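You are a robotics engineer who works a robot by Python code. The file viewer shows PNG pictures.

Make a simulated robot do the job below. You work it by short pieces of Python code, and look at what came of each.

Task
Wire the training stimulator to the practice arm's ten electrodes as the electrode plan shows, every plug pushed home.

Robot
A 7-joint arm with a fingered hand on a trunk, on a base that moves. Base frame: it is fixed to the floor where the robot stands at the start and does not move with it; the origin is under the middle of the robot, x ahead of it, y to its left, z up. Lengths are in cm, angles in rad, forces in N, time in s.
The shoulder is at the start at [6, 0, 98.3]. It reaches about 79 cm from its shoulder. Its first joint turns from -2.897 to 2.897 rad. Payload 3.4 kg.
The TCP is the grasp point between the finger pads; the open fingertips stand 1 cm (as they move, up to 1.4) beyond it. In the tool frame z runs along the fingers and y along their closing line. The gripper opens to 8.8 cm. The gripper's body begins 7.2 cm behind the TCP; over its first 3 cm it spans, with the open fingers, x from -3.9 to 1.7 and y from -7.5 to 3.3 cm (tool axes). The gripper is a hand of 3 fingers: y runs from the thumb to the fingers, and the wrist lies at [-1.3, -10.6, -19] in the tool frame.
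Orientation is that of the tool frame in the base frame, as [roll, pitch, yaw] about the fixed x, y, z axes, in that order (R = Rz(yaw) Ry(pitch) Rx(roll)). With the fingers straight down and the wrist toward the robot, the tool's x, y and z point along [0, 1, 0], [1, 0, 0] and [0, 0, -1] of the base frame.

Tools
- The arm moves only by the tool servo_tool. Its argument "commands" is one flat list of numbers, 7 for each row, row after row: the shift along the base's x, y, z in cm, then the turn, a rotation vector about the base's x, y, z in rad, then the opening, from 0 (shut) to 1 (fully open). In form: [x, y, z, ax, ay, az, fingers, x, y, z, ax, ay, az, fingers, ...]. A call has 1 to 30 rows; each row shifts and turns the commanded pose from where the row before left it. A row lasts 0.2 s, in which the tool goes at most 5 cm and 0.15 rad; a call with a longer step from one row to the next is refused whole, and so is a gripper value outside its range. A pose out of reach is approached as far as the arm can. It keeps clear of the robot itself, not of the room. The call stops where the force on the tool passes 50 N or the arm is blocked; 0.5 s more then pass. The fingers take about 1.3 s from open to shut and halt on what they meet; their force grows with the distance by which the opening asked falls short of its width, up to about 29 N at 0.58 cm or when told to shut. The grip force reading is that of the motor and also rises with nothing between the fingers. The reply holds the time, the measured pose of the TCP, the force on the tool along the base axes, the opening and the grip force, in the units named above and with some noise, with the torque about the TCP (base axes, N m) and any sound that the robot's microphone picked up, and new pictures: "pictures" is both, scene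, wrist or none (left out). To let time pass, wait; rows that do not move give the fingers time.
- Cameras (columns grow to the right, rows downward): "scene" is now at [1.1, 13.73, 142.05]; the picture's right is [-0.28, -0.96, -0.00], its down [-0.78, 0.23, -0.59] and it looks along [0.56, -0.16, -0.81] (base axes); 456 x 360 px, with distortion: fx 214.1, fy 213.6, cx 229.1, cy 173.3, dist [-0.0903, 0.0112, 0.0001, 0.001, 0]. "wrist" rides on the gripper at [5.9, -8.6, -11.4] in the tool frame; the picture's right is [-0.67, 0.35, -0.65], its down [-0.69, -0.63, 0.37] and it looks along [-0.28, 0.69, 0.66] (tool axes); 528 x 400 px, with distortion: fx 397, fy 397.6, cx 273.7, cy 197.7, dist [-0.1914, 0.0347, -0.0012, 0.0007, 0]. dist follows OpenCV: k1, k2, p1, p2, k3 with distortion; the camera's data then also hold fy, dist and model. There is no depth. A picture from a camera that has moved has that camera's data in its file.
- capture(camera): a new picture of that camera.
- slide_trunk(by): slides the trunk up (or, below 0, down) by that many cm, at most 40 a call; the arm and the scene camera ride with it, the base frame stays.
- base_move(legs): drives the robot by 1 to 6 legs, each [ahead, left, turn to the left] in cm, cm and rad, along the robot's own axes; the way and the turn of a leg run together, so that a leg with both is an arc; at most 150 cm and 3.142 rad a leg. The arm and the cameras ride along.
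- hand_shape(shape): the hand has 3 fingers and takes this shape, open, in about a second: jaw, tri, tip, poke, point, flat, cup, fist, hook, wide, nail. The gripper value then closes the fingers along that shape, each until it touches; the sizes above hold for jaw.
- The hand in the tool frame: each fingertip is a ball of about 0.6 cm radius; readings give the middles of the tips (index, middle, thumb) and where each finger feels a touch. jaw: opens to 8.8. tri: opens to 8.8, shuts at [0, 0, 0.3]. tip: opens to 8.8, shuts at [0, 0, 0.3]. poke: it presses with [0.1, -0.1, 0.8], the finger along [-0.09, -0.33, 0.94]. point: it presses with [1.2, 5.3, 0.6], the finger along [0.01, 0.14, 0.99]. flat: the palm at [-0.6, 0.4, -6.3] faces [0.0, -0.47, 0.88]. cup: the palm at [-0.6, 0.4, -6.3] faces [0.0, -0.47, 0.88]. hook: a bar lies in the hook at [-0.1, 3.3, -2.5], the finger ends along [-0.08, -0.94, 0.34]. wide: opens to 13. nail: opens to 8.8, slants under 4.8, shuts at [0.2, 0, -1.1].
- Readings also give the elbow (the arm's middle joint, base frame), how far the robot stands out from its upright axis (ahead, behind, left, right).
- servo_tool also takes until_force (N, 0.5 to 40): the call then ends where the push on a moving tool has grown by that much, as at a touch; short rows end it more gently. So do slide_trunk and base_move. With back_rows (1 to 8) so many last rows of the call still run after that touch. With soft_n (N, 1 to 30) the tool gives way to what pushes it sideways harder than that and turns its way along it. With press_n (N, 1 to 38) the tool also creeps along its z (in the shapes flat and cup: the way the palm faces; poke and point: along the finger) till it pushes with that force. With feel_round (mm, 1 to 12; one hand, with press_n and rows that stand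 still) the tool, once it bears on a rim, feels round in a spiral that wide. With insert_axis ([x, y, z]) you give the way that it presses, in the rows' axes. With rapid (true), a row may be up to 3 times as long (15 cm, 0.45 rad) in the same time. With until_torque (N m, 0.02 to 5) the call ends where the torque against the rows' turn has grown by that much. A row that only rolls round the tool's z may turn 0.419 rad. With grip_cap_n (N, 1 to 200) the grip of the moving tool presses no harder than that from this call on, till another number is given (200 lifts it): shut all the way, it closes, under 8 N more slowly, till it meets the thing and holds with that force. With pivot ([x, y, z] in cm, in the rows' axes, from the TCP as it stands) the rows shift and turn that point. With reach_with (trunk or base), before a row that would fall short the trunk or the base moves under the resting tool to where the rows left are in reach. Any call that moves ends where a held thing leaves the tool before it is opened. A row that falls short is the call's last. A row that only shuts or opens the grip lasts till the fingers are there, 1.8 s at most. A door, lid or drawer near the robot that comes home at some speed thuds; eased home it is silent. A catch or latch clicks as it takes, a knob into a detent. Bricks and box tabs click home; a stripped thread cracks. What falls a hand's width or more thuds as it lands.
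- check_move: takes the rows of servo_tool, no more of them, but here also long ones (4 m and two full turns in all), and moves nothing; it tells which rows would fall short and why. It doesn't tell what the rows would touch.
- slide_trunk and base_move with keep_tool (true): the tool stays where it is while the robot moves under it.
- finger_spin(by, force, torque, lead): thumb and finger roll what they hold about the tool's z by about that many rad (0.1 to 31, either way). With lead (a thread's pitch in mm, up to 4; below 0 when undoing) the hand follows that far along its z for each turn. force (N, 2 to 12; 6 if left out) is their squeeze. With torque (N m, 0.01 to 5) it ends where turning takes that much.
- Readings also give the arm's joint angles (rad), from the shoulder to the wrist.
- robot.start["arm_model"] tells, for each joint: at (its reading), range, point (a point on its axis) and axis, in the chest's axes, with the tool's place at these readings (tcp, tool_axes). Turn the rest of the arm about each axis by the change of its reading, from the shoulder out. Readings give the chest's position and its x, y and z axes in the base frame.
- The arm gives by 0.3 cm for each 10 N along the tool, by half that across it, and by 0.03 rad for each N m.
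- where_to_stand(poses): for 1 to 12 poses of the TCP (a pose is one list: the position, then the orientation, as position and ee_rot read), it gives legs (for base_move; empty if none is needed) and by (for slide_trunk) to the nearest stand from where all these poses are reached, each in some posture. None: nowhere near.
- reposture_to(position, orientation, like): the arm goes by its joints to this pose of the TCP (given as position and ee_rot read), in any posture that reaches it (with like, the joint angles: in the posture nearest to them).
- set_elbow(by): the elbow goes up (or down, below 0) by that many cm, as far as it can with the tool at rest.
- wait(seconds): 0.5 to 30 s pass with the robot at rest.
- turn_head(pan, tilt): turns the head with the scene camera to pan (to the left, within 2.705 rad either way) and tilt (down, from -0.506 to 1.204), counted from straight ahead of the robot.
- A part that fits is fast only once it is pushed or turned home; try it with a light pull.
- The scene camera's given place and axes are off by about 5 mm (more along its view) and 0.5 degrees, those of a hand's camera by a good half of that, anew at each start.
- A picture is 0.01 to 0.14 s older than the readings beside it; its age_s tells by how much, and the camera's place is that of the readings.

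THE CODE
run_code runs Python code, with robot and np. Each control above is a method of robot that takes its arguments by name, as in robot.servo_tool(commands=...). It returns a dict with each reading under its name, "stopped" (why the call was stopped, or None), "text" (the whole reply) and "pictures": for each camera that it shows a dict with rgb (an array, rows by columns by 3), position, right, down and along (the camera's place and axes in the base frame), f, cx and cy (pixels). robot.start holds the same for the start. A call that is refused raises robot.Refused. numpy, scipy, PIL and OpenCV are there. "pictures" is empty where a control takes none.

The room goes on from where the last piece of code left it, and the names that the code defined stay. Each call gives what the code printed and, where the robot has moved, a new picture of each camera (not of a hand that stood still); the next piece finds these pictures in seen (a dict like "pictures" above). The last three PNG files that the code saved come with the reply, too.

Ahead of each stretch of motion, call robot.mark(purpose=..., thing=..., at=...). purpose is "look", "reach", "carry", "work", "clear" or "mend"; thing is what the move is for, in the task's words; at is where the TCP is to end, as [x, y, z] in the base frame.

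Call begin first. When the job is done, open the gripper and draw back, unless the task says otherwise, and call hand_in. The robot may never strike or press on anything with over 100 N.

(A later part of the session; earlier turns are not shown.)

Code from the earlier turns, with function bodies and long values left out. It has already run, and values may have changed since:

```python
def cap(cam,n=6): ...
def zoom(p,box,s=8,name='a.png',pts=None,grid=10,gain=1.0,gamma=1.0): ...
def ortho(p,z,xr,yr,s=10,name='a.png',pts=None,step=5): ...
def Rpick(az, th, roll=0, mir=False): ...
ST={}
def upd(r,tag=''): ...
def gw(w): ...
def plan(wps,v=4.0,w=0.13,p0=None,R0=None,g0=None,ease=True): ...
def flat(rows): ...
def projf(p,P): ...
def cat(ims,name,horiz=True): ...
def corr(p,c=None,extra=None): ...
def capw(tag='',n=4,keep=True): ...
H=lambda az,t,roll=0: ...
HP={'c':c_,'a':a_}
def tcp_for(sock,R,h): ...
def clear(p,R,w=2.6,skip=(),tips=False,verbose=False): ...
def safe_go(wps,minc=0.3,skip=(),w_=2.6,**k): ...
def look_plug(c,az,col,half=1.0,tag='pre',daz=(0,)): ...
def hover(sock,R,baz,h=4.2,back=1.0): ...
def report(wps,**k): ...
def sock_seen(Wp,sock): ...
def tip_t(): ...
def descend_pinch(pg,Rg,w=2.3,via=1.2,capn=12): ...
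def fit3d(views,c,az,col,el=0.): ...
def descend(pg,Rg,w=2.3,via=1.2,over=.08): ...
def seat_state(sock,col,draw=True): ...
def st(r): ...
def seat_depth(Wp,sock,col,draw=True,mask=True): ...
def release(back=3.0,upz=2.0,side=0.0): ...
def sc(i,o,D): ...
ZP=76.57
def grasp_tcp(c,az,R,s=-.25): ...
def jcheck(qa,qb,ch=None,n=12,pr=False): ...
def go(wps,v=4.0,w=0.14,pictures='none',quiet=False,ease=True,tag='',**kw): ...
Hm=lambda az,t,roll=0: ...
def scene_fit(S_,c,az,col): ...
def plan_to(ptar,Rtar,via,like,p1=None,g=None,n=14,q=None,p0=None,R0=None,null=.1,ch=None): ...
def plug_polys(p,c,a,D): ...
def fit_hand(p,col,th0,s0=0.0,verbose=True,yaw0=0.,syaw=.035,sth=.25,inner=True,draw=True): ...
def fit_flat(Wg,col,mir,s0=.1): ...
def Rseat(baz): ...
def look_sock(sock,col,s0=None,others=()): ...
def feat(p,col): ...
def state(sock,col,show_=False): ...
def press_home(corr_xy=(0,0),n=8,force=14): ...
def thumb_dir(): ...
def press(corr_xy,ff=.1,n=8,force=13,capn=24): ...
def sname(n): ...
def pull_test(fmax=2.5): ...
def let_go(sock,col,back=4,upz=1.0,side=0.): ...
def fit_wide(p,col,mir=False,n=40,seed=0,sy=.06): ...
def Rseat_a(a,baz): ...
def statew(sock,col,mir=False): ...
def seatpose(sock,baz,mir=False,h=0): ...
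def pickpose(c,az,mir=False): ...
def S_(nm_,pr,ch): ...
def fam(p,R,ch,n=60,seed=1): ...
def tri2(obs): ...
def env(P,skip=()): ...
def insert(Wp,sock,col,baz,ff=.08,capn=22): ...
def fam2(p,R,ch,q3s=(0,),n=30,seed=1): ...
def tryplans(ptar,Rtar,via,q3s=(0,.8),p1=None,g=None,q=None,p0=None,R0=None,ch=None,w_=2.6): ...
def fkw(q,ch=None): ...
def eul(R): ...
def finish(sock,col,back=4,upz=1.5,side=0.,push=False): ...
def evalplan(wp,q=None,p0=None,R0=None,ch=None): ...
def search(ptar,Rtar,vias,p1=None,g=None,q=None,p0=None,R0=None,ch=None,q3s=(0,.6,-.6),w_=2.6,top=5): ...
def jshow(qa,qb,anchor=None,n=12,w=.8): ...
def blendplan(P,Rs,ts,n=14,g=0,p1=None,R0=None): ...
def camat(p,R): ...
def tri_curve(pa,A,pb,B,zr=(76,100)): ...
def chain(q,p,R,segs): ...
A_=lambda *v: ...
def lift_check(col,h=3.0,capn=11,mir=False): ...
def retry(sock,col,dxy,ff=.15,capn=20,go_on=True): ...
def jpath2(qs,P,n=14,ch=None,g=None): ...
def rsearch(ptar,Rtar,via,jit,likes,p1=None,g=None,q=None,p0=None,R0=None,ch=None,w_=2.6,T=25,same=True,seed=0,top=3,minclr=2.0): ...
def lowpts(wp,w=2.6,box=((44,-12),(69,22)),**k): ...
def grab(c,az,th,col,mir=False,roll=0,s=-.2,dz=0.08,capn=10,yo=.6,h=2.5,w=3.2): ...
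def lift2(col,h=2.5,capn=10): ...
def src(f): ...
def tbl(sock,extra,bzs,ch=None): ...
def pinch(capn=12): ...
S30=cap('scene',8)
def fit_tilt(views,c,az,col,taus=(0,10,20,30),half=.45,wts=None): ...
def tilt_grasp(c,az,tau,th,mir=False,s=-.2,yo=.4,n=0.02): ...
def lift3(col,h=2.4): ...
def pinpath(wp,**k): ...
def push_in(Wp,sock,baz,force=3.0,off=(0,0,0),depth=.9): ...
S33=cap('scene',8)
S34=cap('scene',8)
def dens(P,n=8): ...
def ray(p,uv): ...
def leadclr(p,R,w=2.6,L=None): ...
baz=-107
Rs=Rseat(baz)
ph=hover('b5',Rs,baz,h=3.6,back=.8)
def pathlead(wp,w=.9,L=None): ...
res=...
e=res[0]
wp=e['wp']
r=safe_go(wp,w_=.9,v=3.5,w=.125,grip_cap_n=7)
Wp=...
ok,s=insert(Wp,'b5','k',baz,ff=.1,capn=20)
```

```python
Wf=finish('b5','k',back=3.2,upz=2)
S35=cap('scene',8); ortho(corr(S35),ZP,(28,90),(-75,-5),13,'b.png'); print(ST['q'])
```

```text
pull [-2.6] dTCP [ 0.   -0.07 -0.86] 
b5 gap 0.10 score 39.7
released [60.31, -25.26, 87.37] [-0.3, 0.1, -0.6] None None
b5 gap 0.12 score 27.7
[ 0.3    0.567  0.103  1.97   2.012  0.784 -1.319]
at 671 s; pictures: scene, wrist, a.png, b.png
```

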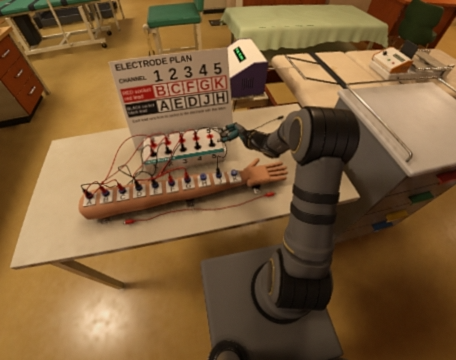

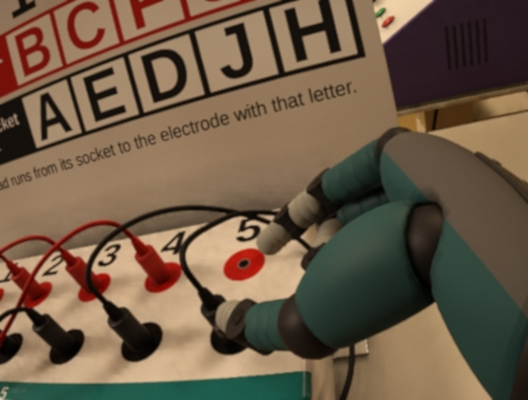

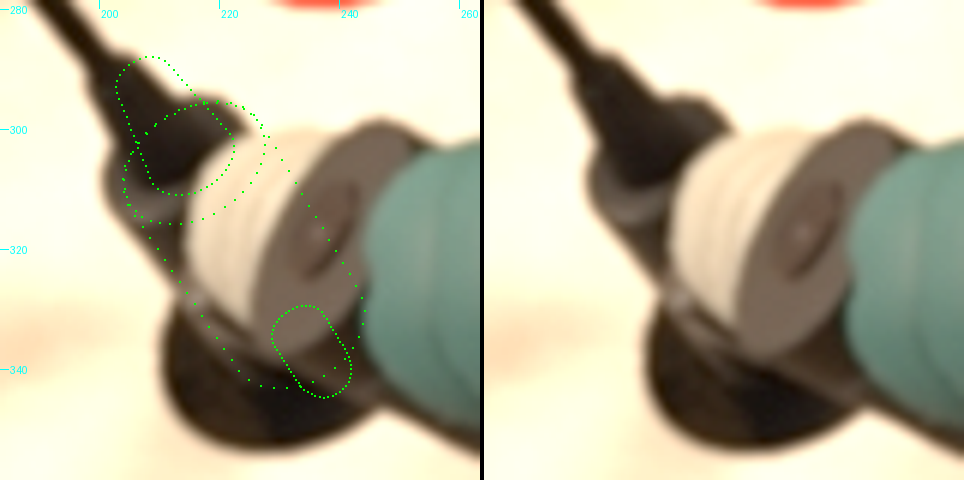

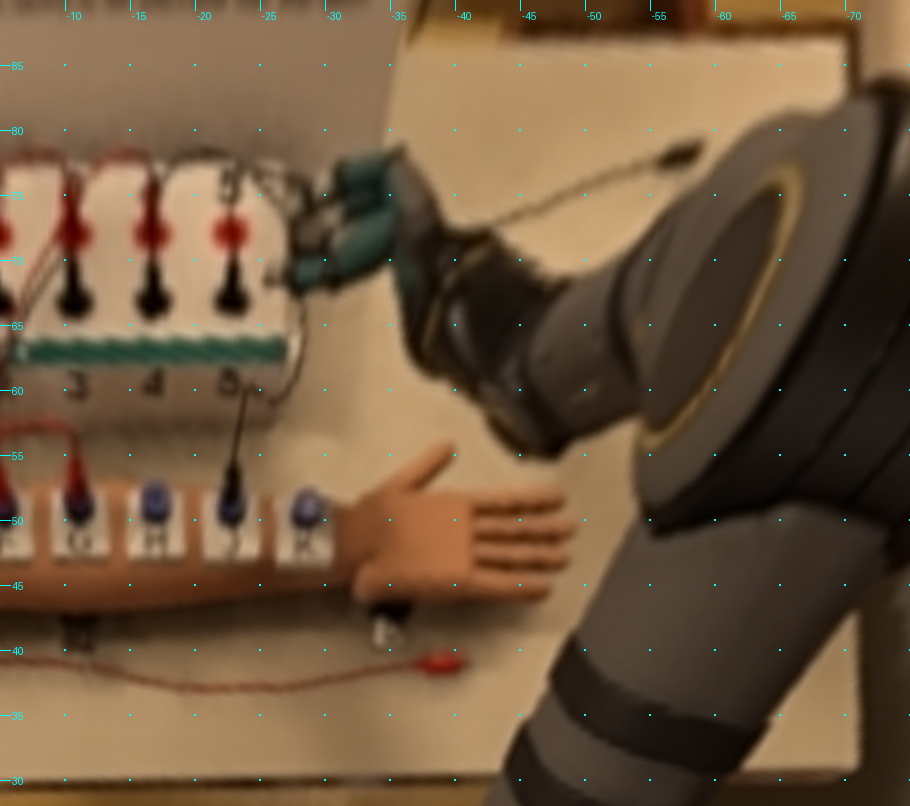

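```python
c0,az0,fv=scene_fit(S35,np.array([78,-57.2]),-68,'k'); az0=np.degrees(az0); print(c0,az0,fv)
for bx in (2.6,6.5,8):
    for th_ in (32,38,42):
        R=H(az0,th_); p=grasp_tcp(c0,az0,R); ch=[bx,-30.6,98.6,0]; print(bx,th_,'wd %.1f'%np.linalg.norm(p+R@[-1.3,-10.6,-19]-np.array(ch[:3])-[6,0,0]),clear(p,R,2.8,verbose=True)[:2],fam(p,R,ch,n=30))
p,R=seatpose('H',180); print(fam(p,R,[8,-30.6,98.6,0]))
try: print(robot.where_to_stand(poses=[list(grasp_tcp(c0,az0,H(az0,38)))+list(eul(H(az0,38))),list(p)+list(eul(R))])['text'])
except Exception as e: print(e)
```

```text
[ 77.948 -57.449  76.57 ] -74.7736036425827 -7.0225100946220795
2.6 32 wd 60.5 [(1.6, 'table', 'idx'), (14.2, 'phand', 'cam')] []
2.6 38 wd 59.6 [(1.5, 'table', 'idx'), (13.4, 'phand', 'wrist')] []
2.6 42 wd 59.1 [(1.4, 'table', 'idx'), (12.7, 'phand', 'wrist')] []
6.5 32 wd 56.9 [(1.6, 'table', 'idx'), (14.2, 'phand', 'cam')] [[0.37, 1.36, -0.01, 0.55, 0.06, 0.41, -0.87], [0.33, 1.36, -0.16, 0.55, -2.86, -0.41, 2.19], [0.44, 1.36, 0.22, 0.55, 2.86, -0.41, 2.41]]
6.5 38 wd 56.0 [(1.5, 'table', 'idx'), (13.4, 'phand', 'wrist')] [[0.36, 1.29, 0.03, 0.72, 2.86, -0.26, 2.52], [0.31, 1.29, -0.1, 0.72, -0.02, 0.25, -0.77], [0.26, 1.3, -0.24, 0.72, -2.86, -0.26, 2.2]]
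6.5 42 wd 55.4 [(1.4, 'table', 'idx'), (12.7, 'phand', 'wrist')] [[0.32, 1.26, -0.03, 0.79, -0.52, 0.19, -0.37], [0.28, 1.26, -0.12, 0.79, 2.85, -0.17, 2.62], [0.2, 1.28, -0.31, 0.79, -2.86, -0.17, 2.22]]
8 32 wd 55.5 [(1.6, 'table', 'idx'), (14.2, 'phand', 'cam')] [[0.39, 1.23, 0.01, 0.78, 0.07, 0.3, -0.9], [0.34, 1.23, -0.1, 0.78, -2.86, -0.31, 2.12], [0.46, 1.24, 0.19, 0.78, 2.86, -0.31, 2.44]]
8 38 wd 54.6 [(1.5, 'table', 'idx'), (13.4, 'phand', 'wrist')] [[0.35, 1.19, -0.0, 0.89, 2.86, -0.17, 2.54], [0.31, 1.19, -0.09, 0.89, -0.01, 0.17, -0.79], [0.27, 1.2, -0.19, 0.89, -2.86, -0.17, 2.14]]
8 42 wd 54.0 [(1.4, 'table', 'idx'), (12.7, 'phand', 'wrist')] [[0.32, 1.18, -0.03, 0.95, -0.77, 0.12, -0.11], [0.26, 1.18, -0.15, 0.95, 2.86, -0.09, 2.64], [0.43, 1.19, 0.19, 0.95, 1.89, -0.19, -2.96], [0.21, 1.19, -0.26, 0.95, -2.86, -0.09, 2.17]]
[[-1.02, 0.3, 0.0, 2.36, 1.95, -1.25, 0.69], [-1.02, 0.3, -0.01, 2.36, -1.19, 1.24, -2.46]]
legs: [[15.0, -7.5, 0.0]]
by: 10.0
at 671 s; pictures: scene, wrist
```

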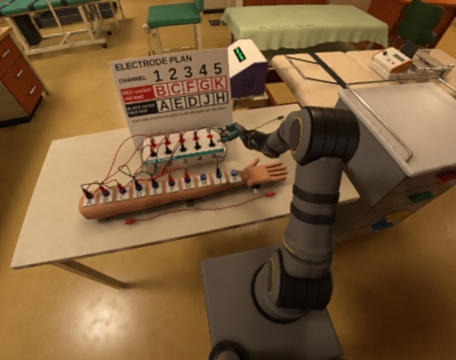

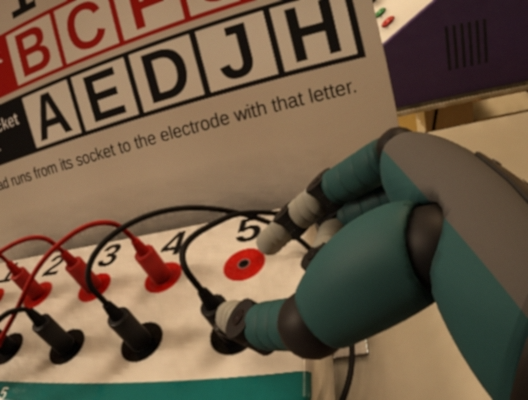

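```python
ims=[]
for S_ in (S33,S34,S30):
    q_=corr(S_); P=np.array([[36.5+a,-65+b,z] for z in (0,20,40,60) for a in (-2.5,2.5) for b in (-2.5,2.5)])
    ims.append(zoom(q_,[270,180,380,290],4,None,pts=projf(q_,P),gain=1.6,gamma=.7))
cat(ims,'a.png')
```

```text
at 671 s; pictures: a.png
```

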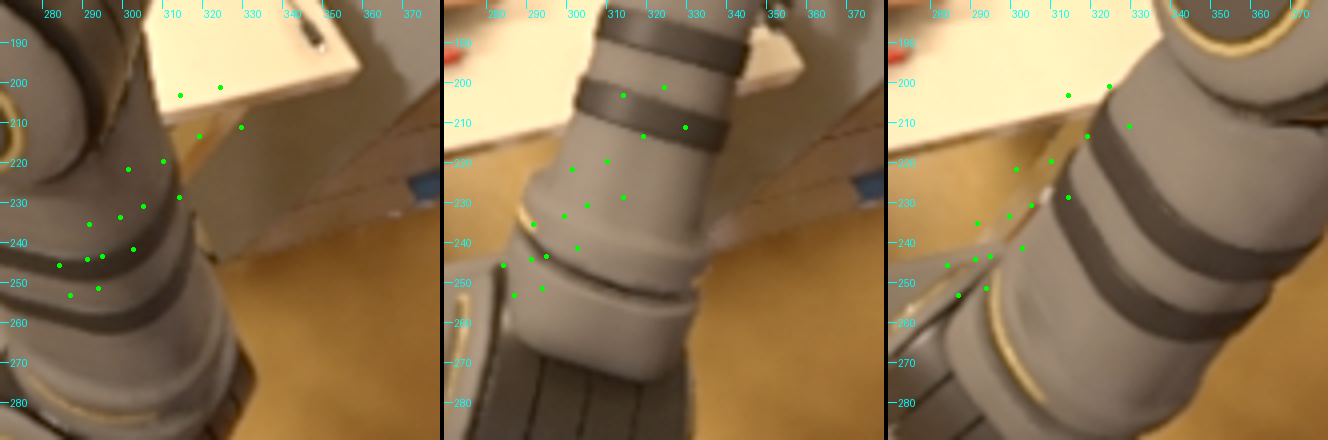

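```python
az0=-71; Rg=H(az0,33); pg=grasp_tcp(c0,az0,Rg); pt=pg+[-5.8,0,6]
p1=ST['p']-ST['R'][:,2]*2.5+[-1,0,4.5]
res=rsearch(pt,Rg,[(60,-38,96),(67,-51,91)],np.array([2,3,2]),[[.39,1.1,0,.9,.07,.3,-.9]],p1=p1,g=gw(2.8),w_=2.8,T=30)
wp=res[0]['wp']; print(lowpts(wp,2.8,box=((62,-45),(75,-15))))
Q=report([(pg+[0,0,3],Rg,0),(pg,Rg,0)],q=res[0]['q'],p0=pg+[0,0,6],R0=Rg,ch=ST['ch']+[5.8,0,0,0]); print(Q.round(2))
```

```text
rows 17 err 0.000 m 0.54 dq 0.07 minq2 0.27 [ 0.29  1.08 -0.21  0.89  0.56  0.39 -1.28] (3.3, 1, 'plugs', 'idx') [[58.0, -38.0, 96.0], [66.0, -53.0, 90.0]]
rows 17 err 0.000 m 0.54 dq 0.07 minq2 0.24 [ 0.3   1.08 -0.18  0.89  0.52  0.38 -1.26] (3.3, 1, 'plugs', 'idx') [[58.0, -37.0, 96.0], [66.0, -53.0, 90.0]]
rows 17 err 0.000 m 0.54 dq 0.07 minq2 0.28 [ 0.28  1.08 -0.23  0.89  0.6   0.39 -1.3 ] (3.3, 1, 'plugs', 'idx') [[59.0, -39.0, 96.0], [66.0, -54.0, 91.0]]
[(0, 86, 'idx', [62, -25]), (1, 90, 'idx', [62, -29]), (9, 93, 'idx', [62, -45])]
end [ 0.32  1.2  -0.14  0.86  0.58  0.28 -1.35] err 0.000 margin [2.54 0.86 2.38 0.83 2.28 1.66 1.65] dq 0.04 elbow [ 39. -39. 105.] minel 105
[[ 0.3   1.11 -0.19  0.89  0.57  0.35 -1.31]
 [ 0.31  1.15 -0.16  0.88  0.58  0.32 -1.33]
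 [ 0.32  1.2  -0.14  0.86  0.58  0.28 -1.35]]
at 671 s; pictures: none, as the robot has not moved
```

```python
robot.mark(purpose='reach',thing='free plug of the black channel 5 lead',at=list(pg))
r=safe_go(wp,w_=2.8,v=4.2)
if not r['stopped']:
    r=upd(robot.base_move(legs=[[5.8,0.0,0.0]])); print(r['stopped'],r['robot x, y, heading'],r['position'])
    c,az,Wq=look_plug(c0,az0,'k',half=1.0,daz=(-8,0,8))
```

```text
17 every row is in reach
clearance [(3.3, 1, 'plugs', 'idx'), (6.7, 2, 'plugs', 'idx'), (7.6, 17, 'table', 'idx')]
t 674.7 rows 16 stop None p [72.1, -57.23, 82.92] err [ 0.03 -0.16 -0.08] [-0.001  0.002 -0.003] F [-0.3, 0.3, 0.3] w 2.61 gf 0.0 q [ 0.3   1.09 -0.2   0.87  0.54  0.39 -1.26] 
None [8.11, -30.97, -0.011] [77.79, -57.27, 82.91]
plug [ 78.214 -57.501  76.57 ] az -73.9 score 73.2
at 676 s; pictures: scene, wrist, a.png
```

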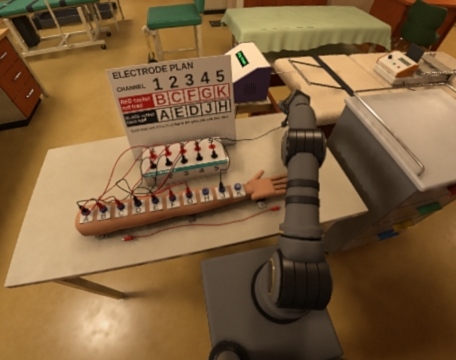

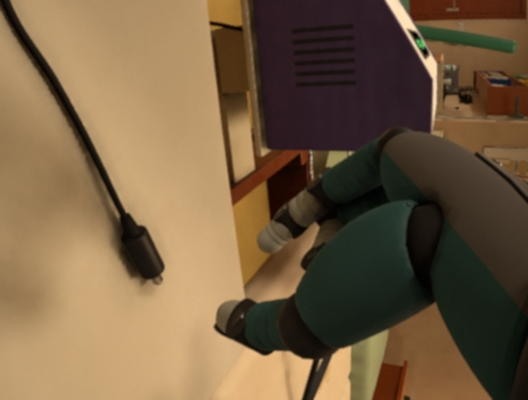

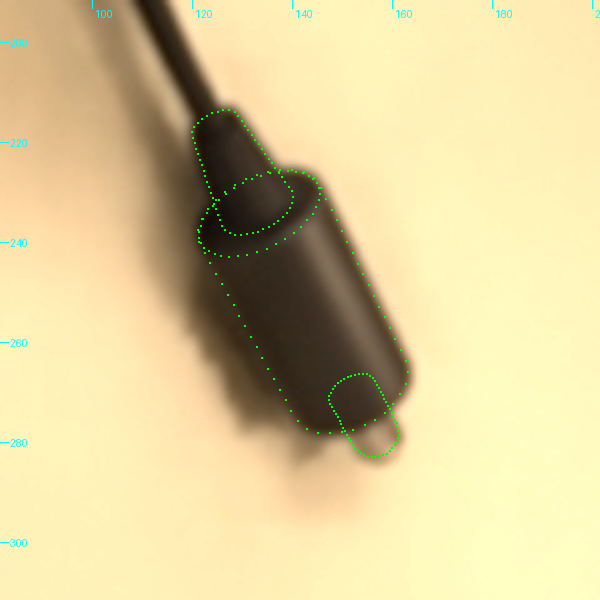

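```python
def grab2(c,az,th,col,mir=False,s=-.15,yo=.3,w=2.4,over=.2):
    Rg=Rpick(az,th,0,mir); pg=grasp_tcp(c,az,Rg,s)+Rg[:,1]*yo
    rows,_,_=plan([(pg+[0,0,1.0],Rg,gw(w))],v=1.6,w=.1,ease=False)
    rows=np.r_[rows,[[0,0,-.45,0,0,0,gw(w)],[0,0,-.3,0,0,0,gw(w)]],[[0,0,-(.25+over)/4,0,0,0,gw(w)]]*4]
    r=upd(robot.servo_tool(commands=flat(rows),pictures='none',until_force=2.5),'descend'); ST['g']=gw(w); print('down err',ST['p']-pg,'F',r['wrist_force'],r.get('touch'),bool(r['stopped']))
    if ST['p'][2]>pg[2]+.5: raise RuntimeError('stopped high')
    r=pinch(5); t=r.get('touch')
    Wg=capw('grip',keep=False); c_,a_,im=fit_flat(Wg,col,mir); im.save('b.png')
    mid=(Wg['tips'][0]+Wg['tips'][2])/2; HP.update(c=c_,a=a_,s_=float((c_-mid)@a_)); return Rg,pg
Rg=H(az,35); Q=report([(grasp_tcp(c,az,Rg,-.15)+Rg[:,1]*.3,Rg,0)])
Rg,pg=grab2(c,az,35,'k')
```

```text
end [ 0.25  1.23 -0.25  0.83  0.54  0.26 -1.19] err 0.000 margin [2.58 0.83 2.32 0.79 2.32 1.67 1.76] dq 0.06 elbow [ 39. -38. 104.] minel 104
down err [-0.137  0.087 -0.099] F [0.3, 0.2, 0.1] [None, None, [0.27, -2.18, 0.9]] True
pinch w 0.2 gf 5.0 F [0.2, 0.3, 2.7] [[0.02, 0.88, 0.51], [-0.78, -0.3, -3.9], [0.03, -1.19, 0.3]] [[0.14, 0.89, 0.7], None, [0.01, -0.67, 0.28]]
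in hand: s 0.01 n 0.03 y -0.01 th 34.3 yaw 0.1 score 47.1 c [ 0.032 -0.166  0.431] tip [-1.649 -0.161  1.578]
at 681 s; pictures: scene, wrist, b.png
```

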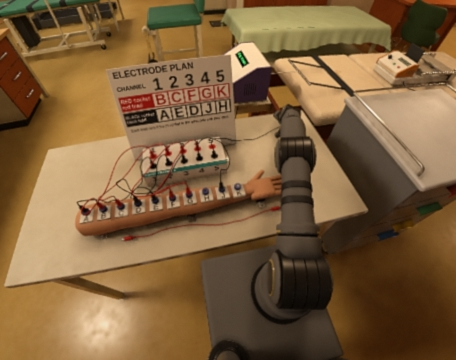

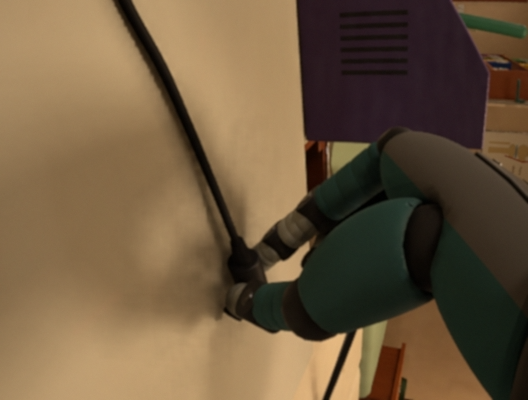

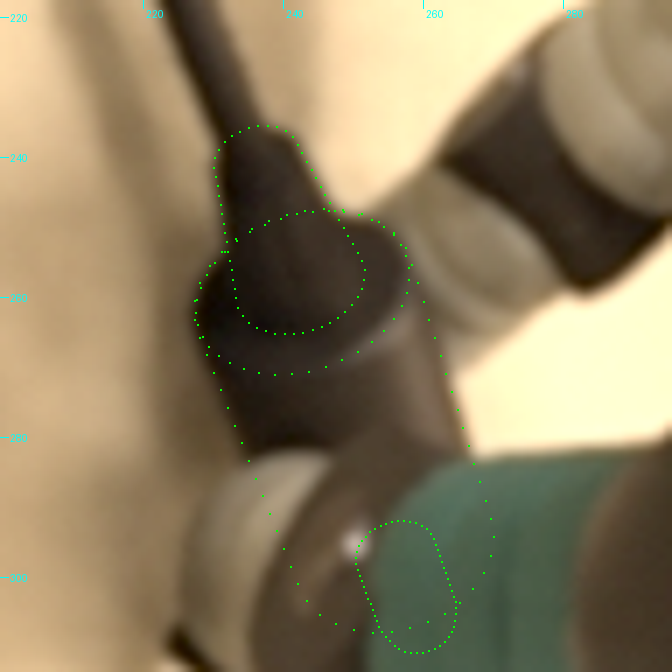

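```python
robot.mark(purpose='carry',thing='black channel 5 lead plug to electrode H',at=list(seatpose('H',180,False,3)[0]))
lift3('k')
for bz in (-172,180,172):
    Rs=Rseat(bz); p=tcp_for('H',Rs,-.85); print(bz,clear(p,Rs,2.4,skip=('H',),verbose=True),leadclr(p,Rs,2.4),fam(p,Rs,ST['ch'],n=30))
baz=178; Rs=Rseat(baz); ph=hover('H',Rs,baz,h=4.2,back=1.2); print(ph,ST['q'])
via=[(71,-50,90),(59,-31,102),(47,-17,100)]
rA=rsearch(ph,Rs,via,np.array([2,3,2]),[[-1.02,.25,0,2.36,-1.19,1.24,-2.46]],p1=ST['p']+[-.5,.5,3],g=0,w_=.9,T=25)
rB=rsearch(ph,Rs,via,np.array([2,3,2]),[[-1.02,.25,0,2.36,1.95,-1.25,.69]],p1=ST['p']+[-.5,.5,3],g=0,w_=.9,T=25)
print(pinpath(rA[0]['wp'])); print(pinpath(rB[0]['wp']))
```

```text
lifted None gf 3.1 w 0.16 [[0.01, 0.9, 0.44], [-0.74, -0.3, -4.47], [0.03, -1.19, 0.3]] [[0.04, 0.47, 0.43], None, [-0.09, -0.68, 0.28]]
in hand: s 0.03 n 0.06 y -0.02 th 35.0 yaw 1.2 score 67.1 c [ 0.025 -0.166  0.438] tip [-1.642 -0.123  1.605]
-172 [(1.1, 'plugs', 'idx'), (2.2, 'pads', 'mid'), (4.0, 'parm', 'mid')] (1.7, 'idx', [46.0, -22.0, 88.0]) [[-1.03, 0.25, -0.0, 2.47, -1.32, 1.14, -2.42], [-1.09, 0.25, -0.07, 2.47, 1.83, -1.13, 0.71]]
180 [(1.5, 'plugs', 'idx'), (2.2, 'pads', 'mid'), (4.1, 'parm', 'mid')] (2.2, 'idx', [46.0, -22.0, 88.0]) [[-1.03, 0.31, -0.0, 2.36, -1.18, 1.22, -2.44], [-1.01, 0.31, 0.02, 2.36, 1.96, -1.22, 0.7]]
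172 [(1.6, 'plugs', 'thb'), (2.2, 'pads', 'thb'), (4.0, 'parm', 'thb')] (2.6, 'idx', [46.0, -22.0, 88.0]) [[-1.04, 0.38, -0.01, 2.25, -1.05, 1.29, -2.46], [-1.08, 0.38, -0.06, 2.25, 2.1, -1.28, 0.67]]
[ 44.254 -16.949  91.171] [ 0.257  1.185 -0.251  0.824  0.515  0.316 -1.173]
rows 33 err 0.000 m 0.21 dq 0.05 minq2 0.10 [-1.07  0.14 -0.    2.35 -1.07  1.33 -2.6 ] (3.6, 33, 'plugs', 'thb') [[70.0, -51.0, 91.0], [58.0, -28.0, 100.0], [49.0, -20.0, 101.0]]
rows 33 err 0.000 m 0.21 dq 0.05 minq2 0.11 [-1.05  0.14  0.02  2.35 -1.07  1.33 -2.6 ] (3.6, 33, 'plugs', 'thb') [[70.0, -51.0, 92.0], [58.0, -29.0, 100.0], [49.0, -19.0, 102.0]]
rows 33 err 0.000 m 0.21 dq 0.05 minq2 0.12 [-1.05  0.14  0.02  2.35 -1.07  1.33 -2.6 ] (3.6, 33, 'plugs', 'thb') [[70.0, -51.0, 92.0], [58.0, -29.0, 100.0], [49.0, -19.0, 102.0]]
rows 28 err 0.000 m 0.21 dq 0.08 minq2 0.09 [-1.05  0.14  0.01  2.36  2.07 -1.33  0.55] (3.6, 28, 'plugs', 'thb') [[71.0, -47.0, 91.0], [60.0, -28.0, 100.0], [46.0, -20.0, 100.0]]
rows 27 err 0.000 m 0.21 dq 0.09 minq2 0.09 [-1.04  0.14  0.03  2.36  2.07 -1.33  0.55] (3.6, 27, 'plugs', 'thb') [[72.0, -48.0, 91.0], [60.0, -29.0, 100.0], [46.0, -20.0, 101.0]]
rows 28 err 0.000 m 0.21 dq 0.08 minq2 0.10 [-0.95  0.14  0.12  2.36  2.06 -1.34  0.55] (3.6, 28, 'plugs', 'thb') [[72.0, -48.0, 91.0], [60.0, -28.0, 100.0], [46.0, -20.0, 100.0]]
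[([79, -57, 79], [0.3, -1.0, -0.0]), ([76, -56, 85], [0.4, -0.9, 0.0]), ([73, -53, 89], [0.7, -0.8, 0.1]), ([69, -50, 92], [0.8, -0.6, -0.0]), ([66, -45, 95], [0.9, -0.4, -0.1]), ([63, -39, 97], [0.9, -0.2, -0.3]), ([60, -33, 99], [0.8, -0.0, -0.5]), ([57, -27, 100], [0.7, 0.1, -0.7]), ([52, -22, 101], [0.5, 0.2, -0.9]), ([48, -19, 101], [0.3, 0.2, -0.9]), ([46, -18, 97], [0.1, 0.1, -1.0]), ([44, -17, 91], [0.0, 0.0, -1.0])]
[([79, -57, 79], [0.3, -1.0, -0.0]), ([77, -55, 84], [0.2, -1.0, -0.1]), ([75, -52, 87], [-0.1, -1.0, -0.2]), ([72, -49, 89], [-0.3, -0.9, -0.4]), ([70, -45, 92], [-0.4, -0.7, -0.6]), ([68, -40, 95], [-0.4, -0.6, -0.7]), ([65, -34, 98], [-0.3, -0.4, -0.9]), ([58, -26, 100], [-0.1, -0.2, -1.0]), ([47, -21, 100], [-0.1, -0.1, -1.0]), ([44, -17, 93], [-0.0, -0.0, -1.0])]
at 682 s; pictures: scene, wrist, a.png
```

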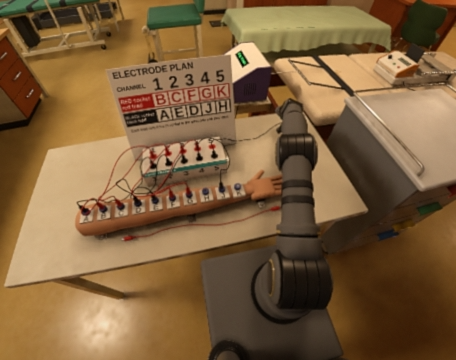

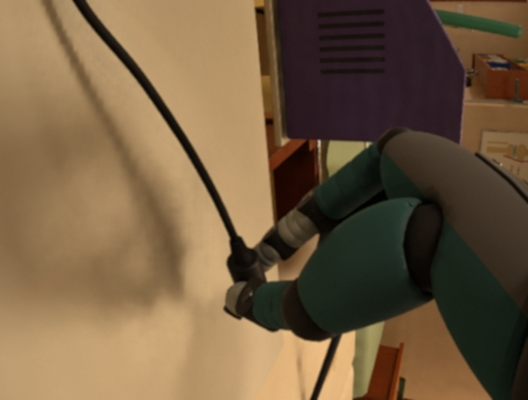

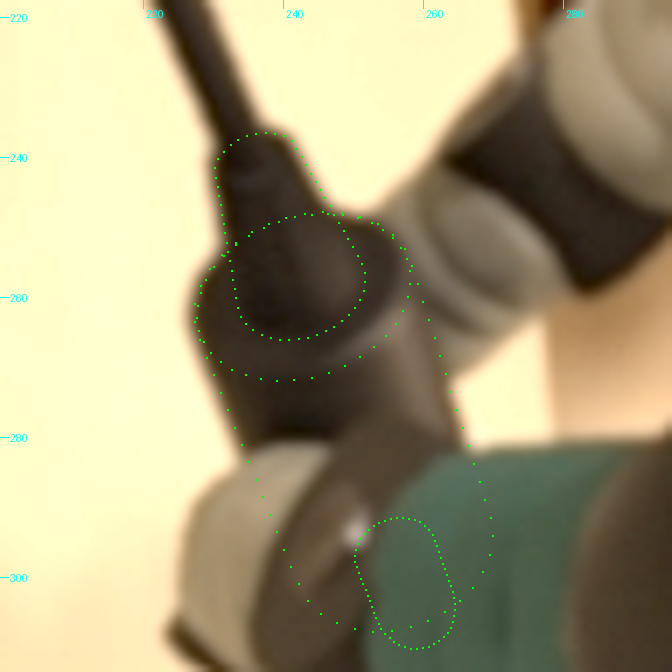

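```python
wp=rB[2]['wp']; print(pathlead(wp))
r=safe_go(wp,w_=.9,v=3.6,w=.13,grip_cap_n=7); print(r['fingertips'],r.get('touch'))
if not r['stopped']: Wp=look_sock('H','k',others=())
```

```text
[(4.4, 'idx', [47.0, -22.0, 89.0], 28), (5.1, 'idx', [47.0, -22.0, 89.0], 27), (7.2, 'idx', [47.0, -22.0, 89.0], 26)]
28 every row is in reach
clearance [(3.6, 28, 'plugs', 'thb'), (4.5, 27, 'plugs', 'idx'), (6.4, 1, 'table', 'idx')]
t 689.5 rows 29 stop None p [44.27, -16.52, 91.12] err [ 0.02  0.43 -0.05] [ 0.008  0.007 -0.006] F [-0.1, 0.5, -0.4] w 0.18 gf 3.5 q [-0.96  0.14  0.1   2.34  2.07 -1.34  0.54] 
[[0.11, 0.92, 0.58], [-0.74, -0.36, -4.52], [-0.02, -1.1, 0.31]] [[0.08, 0.59, 0.38], None, [-0.04, -0.7, 0.27]]
in hand: s 0.01 n 0.06 y -0.01 th 32.1 yaw 1.1 score 97.0 c [ 0.066 -0.102  0.507] tip [-1.657 -0.063  1.589]
H [0.033 0.065 0.   ]
axis [-0.057  0.012 -0.998]
at 690 s; pictures: scene, wrist, a.png
```

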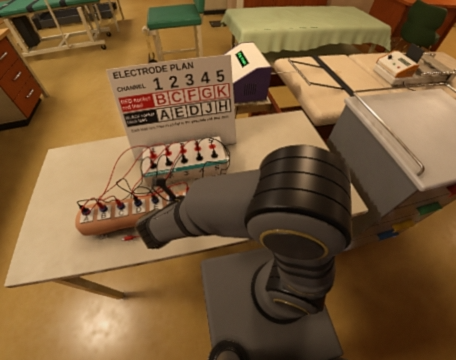

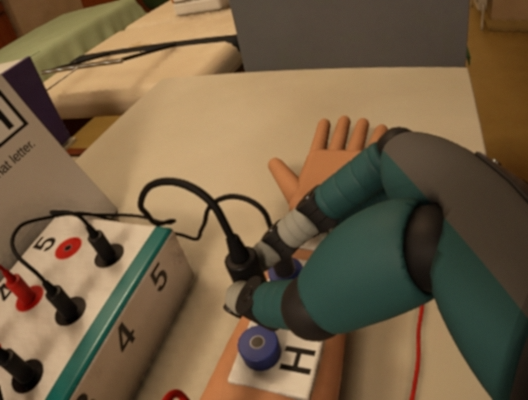

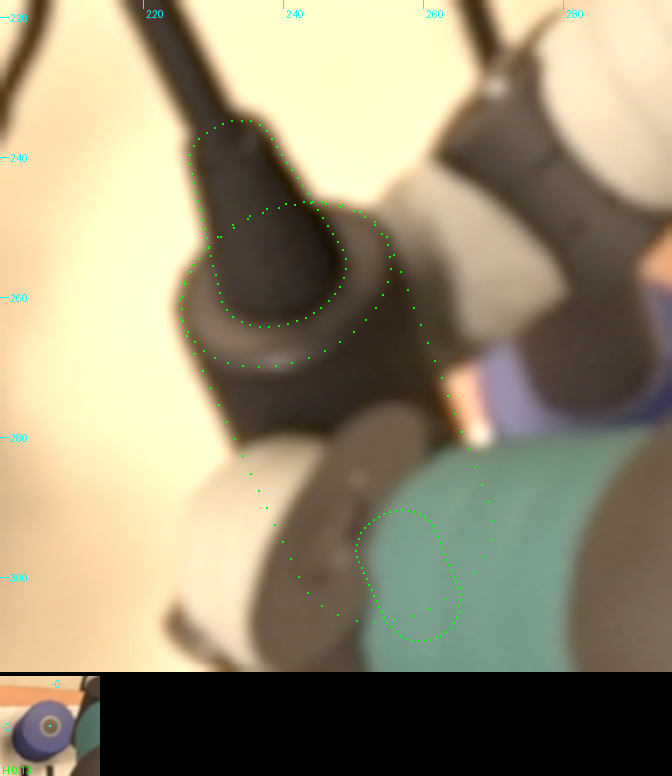

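```python
HP['cap']=9; baz=178
robot.mark(purpose='work',thing='black lead plug into electrode H',at=list(tcp_for('H',Rseat(baz),-.85)))
def pre_in(Wp,sock,baz,h=.6,off=(0,0,0)):
    Ri=Rseat(baz); s_=sock_seen(Wp,sock); p_=s_-Ri@tip_t(); HP['face']=p_.copy(); HP['s']=s_
    rows,_,_=plan([(p_+off+[0,0,h+1.0],Ri,0),(p_+off+[0,0,h],Ri,0)],v=1.3,w=.05,ease=False)
    r=upd(robot.servo_tool(commands=flat(rows),pictures='none',grip_cap_n=HP['cap'])); return r
r=pre_in(Wp,'H',baz,off=(0,.15,0)); s=state('H','k'); s['im'].save('a.png')
```

```text
pin [-0.2  -0.02  0.69] rear [-0.22 -0.01] s -0.07 th 33 yaw 1 dTCP [-0.18 -0.1   0.63] F [-0.6, 0.7, -0.2] gf 3.7 thumb x -0.01
at 691 s; pictures: scene, wrist, a.png
```

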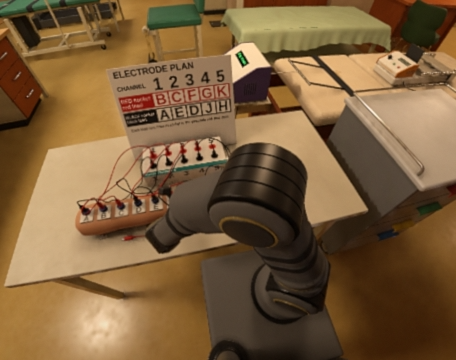

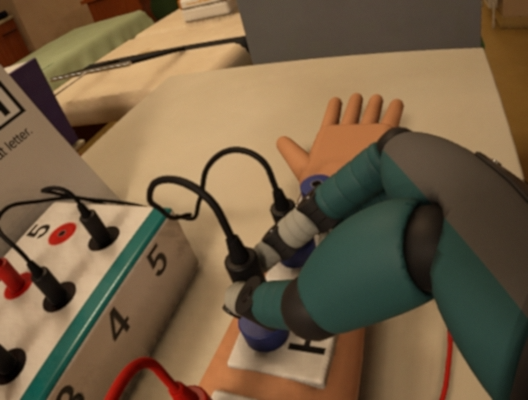

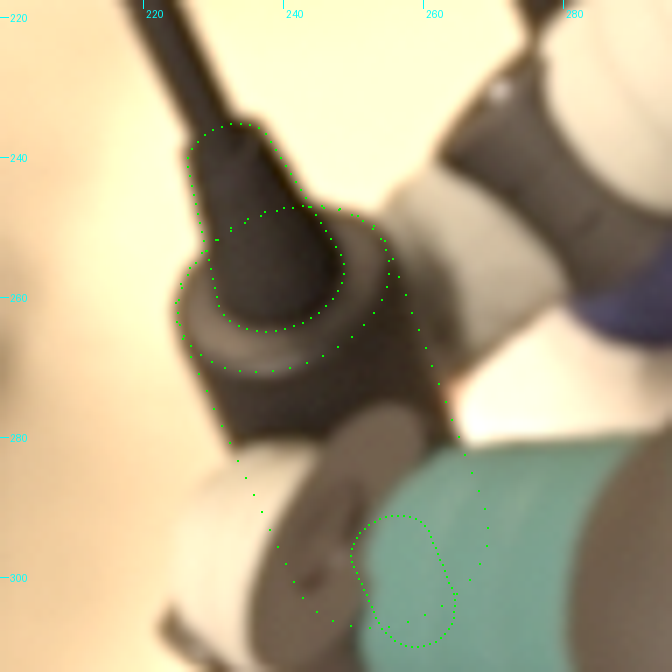

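```python
r=upd(robot.servo_tool(commands=flat([[.08,.01,-.2,0,0,0,0],[.05,0,-.15,0,0,0,0]]+[[0,0,-.14,0,0,0,0]]*8),pictures='none',until_force=3)); print(r['stopped'],r.get('heard'))
s=state('H','k'); s['im'].save('a.png'); print(r['fingertips'],r['touch'])
```

```text
stopped in row 7: the force on the tool changed by as much as was asked; the commanded pose now lies on the row's line, as far along as the tool got None
  pin [-0.03 -0.04 -0.1 ] rear [ 0.03 -0.15] s 0.00 th 31 yaw -1 dTCP [ 0.04 -0.14 -0.2 ] F [-0.8, 0.4, 1.3] gf 6.3 thumb x 0.03 
[[0.11, 0.89, 0.44], [-0.67, -0.18, -4.82], [0.03, -1.14, 0.21]] [[0.09, 0.59, 0.32], None, [0.14, -0.74, 0.39]]
at 693 s; pictures: scene, wrist, a.png
```

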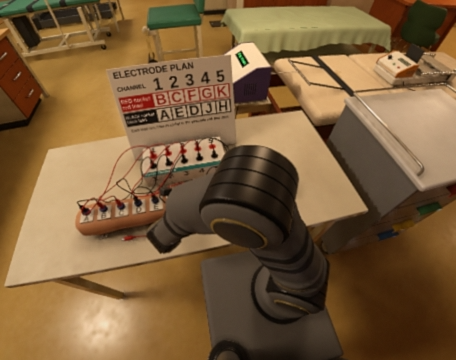

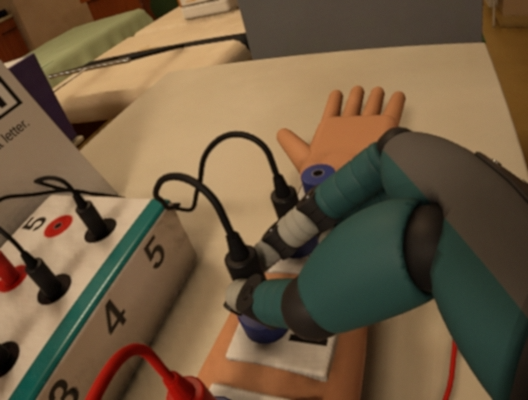

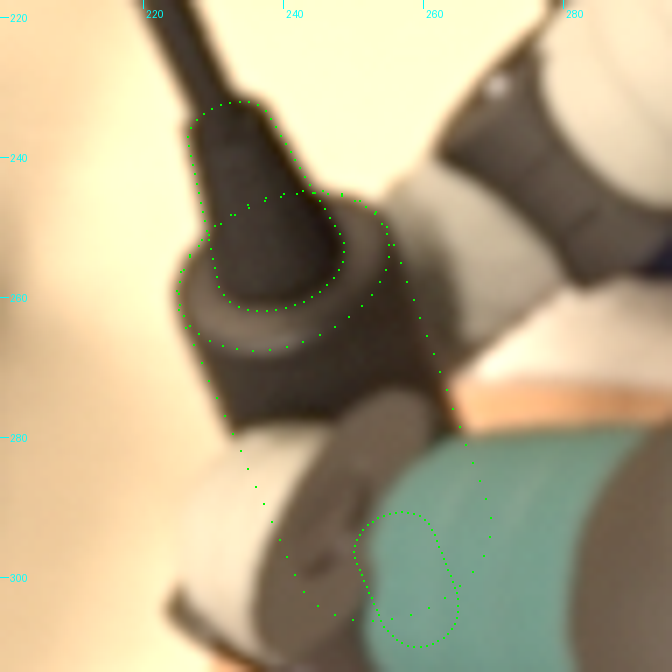

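```python
r=press([-.01,.07],.1,n=8,force=13,capn=20); s=state('H','k'); s['im'].save('a.png'); print(r['fingertips'],r['touch'])
```

```text
press: no stop snap
  pin [-0.01 -0.05 -0.81] rear [-0.07 -0.14] s -0.08 th 33 yaw -1 dTCP [-0.04 -0.07 -1.09] F [0.2, -2.5, 12.1] gf 20.3 thumb x 0.23 snap
[[0.13, 0.79, 0.36], [-0.67, -0.18, -4.89], [0.23, -0.89, 0.29]] [[0.07, 0.6, 0.42], None, [0.18, -0.69, 0.29]]
at 695 s; pictures: scene, wrist, a.png
```

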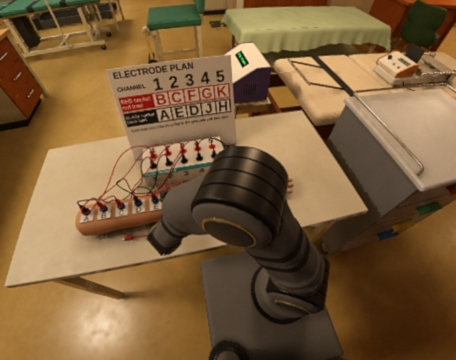

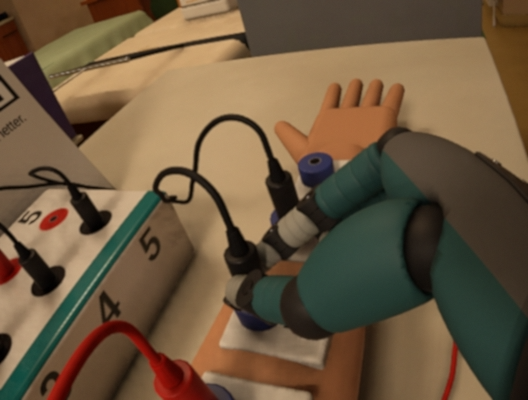

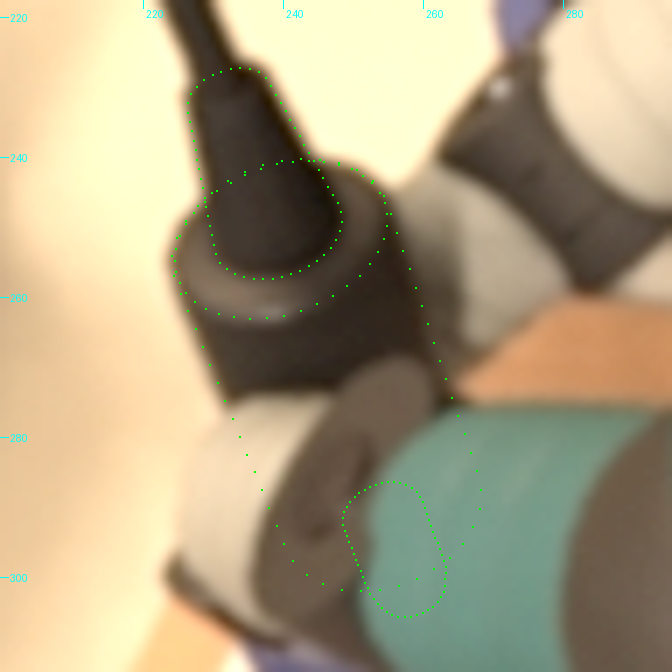

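```python
Wf=finish('H','k',back=3.0,upz=2.2); print(ST['q'])
if Wf is not None:
    ims=[]
    for n,cl in (('J','k'),('b5','k'),('b4','k')):
        g_,im=seat_depth(Wf,n,cl); ims.append(im)
    cat(ims,'b.png',False)
```

```text
pull [-4.5] dTCP [ 0.18  0.22 -0.74] 
H gap -0.30 score 14.9
released [42.85, -16.75, 90.04] [-0.1, 0.0, 0.3] None None
H gap -0.24 score 13.8
[-1.035  0.182  0.093  2.391  2.049 -1.358  0.672]
J gap -0.26 score 30.2
b5 gap -0.04 score 43.4
b4 gap -0.08 score 61.0
at 698 s; pictures: scene, wrist, a.png, b.png
```

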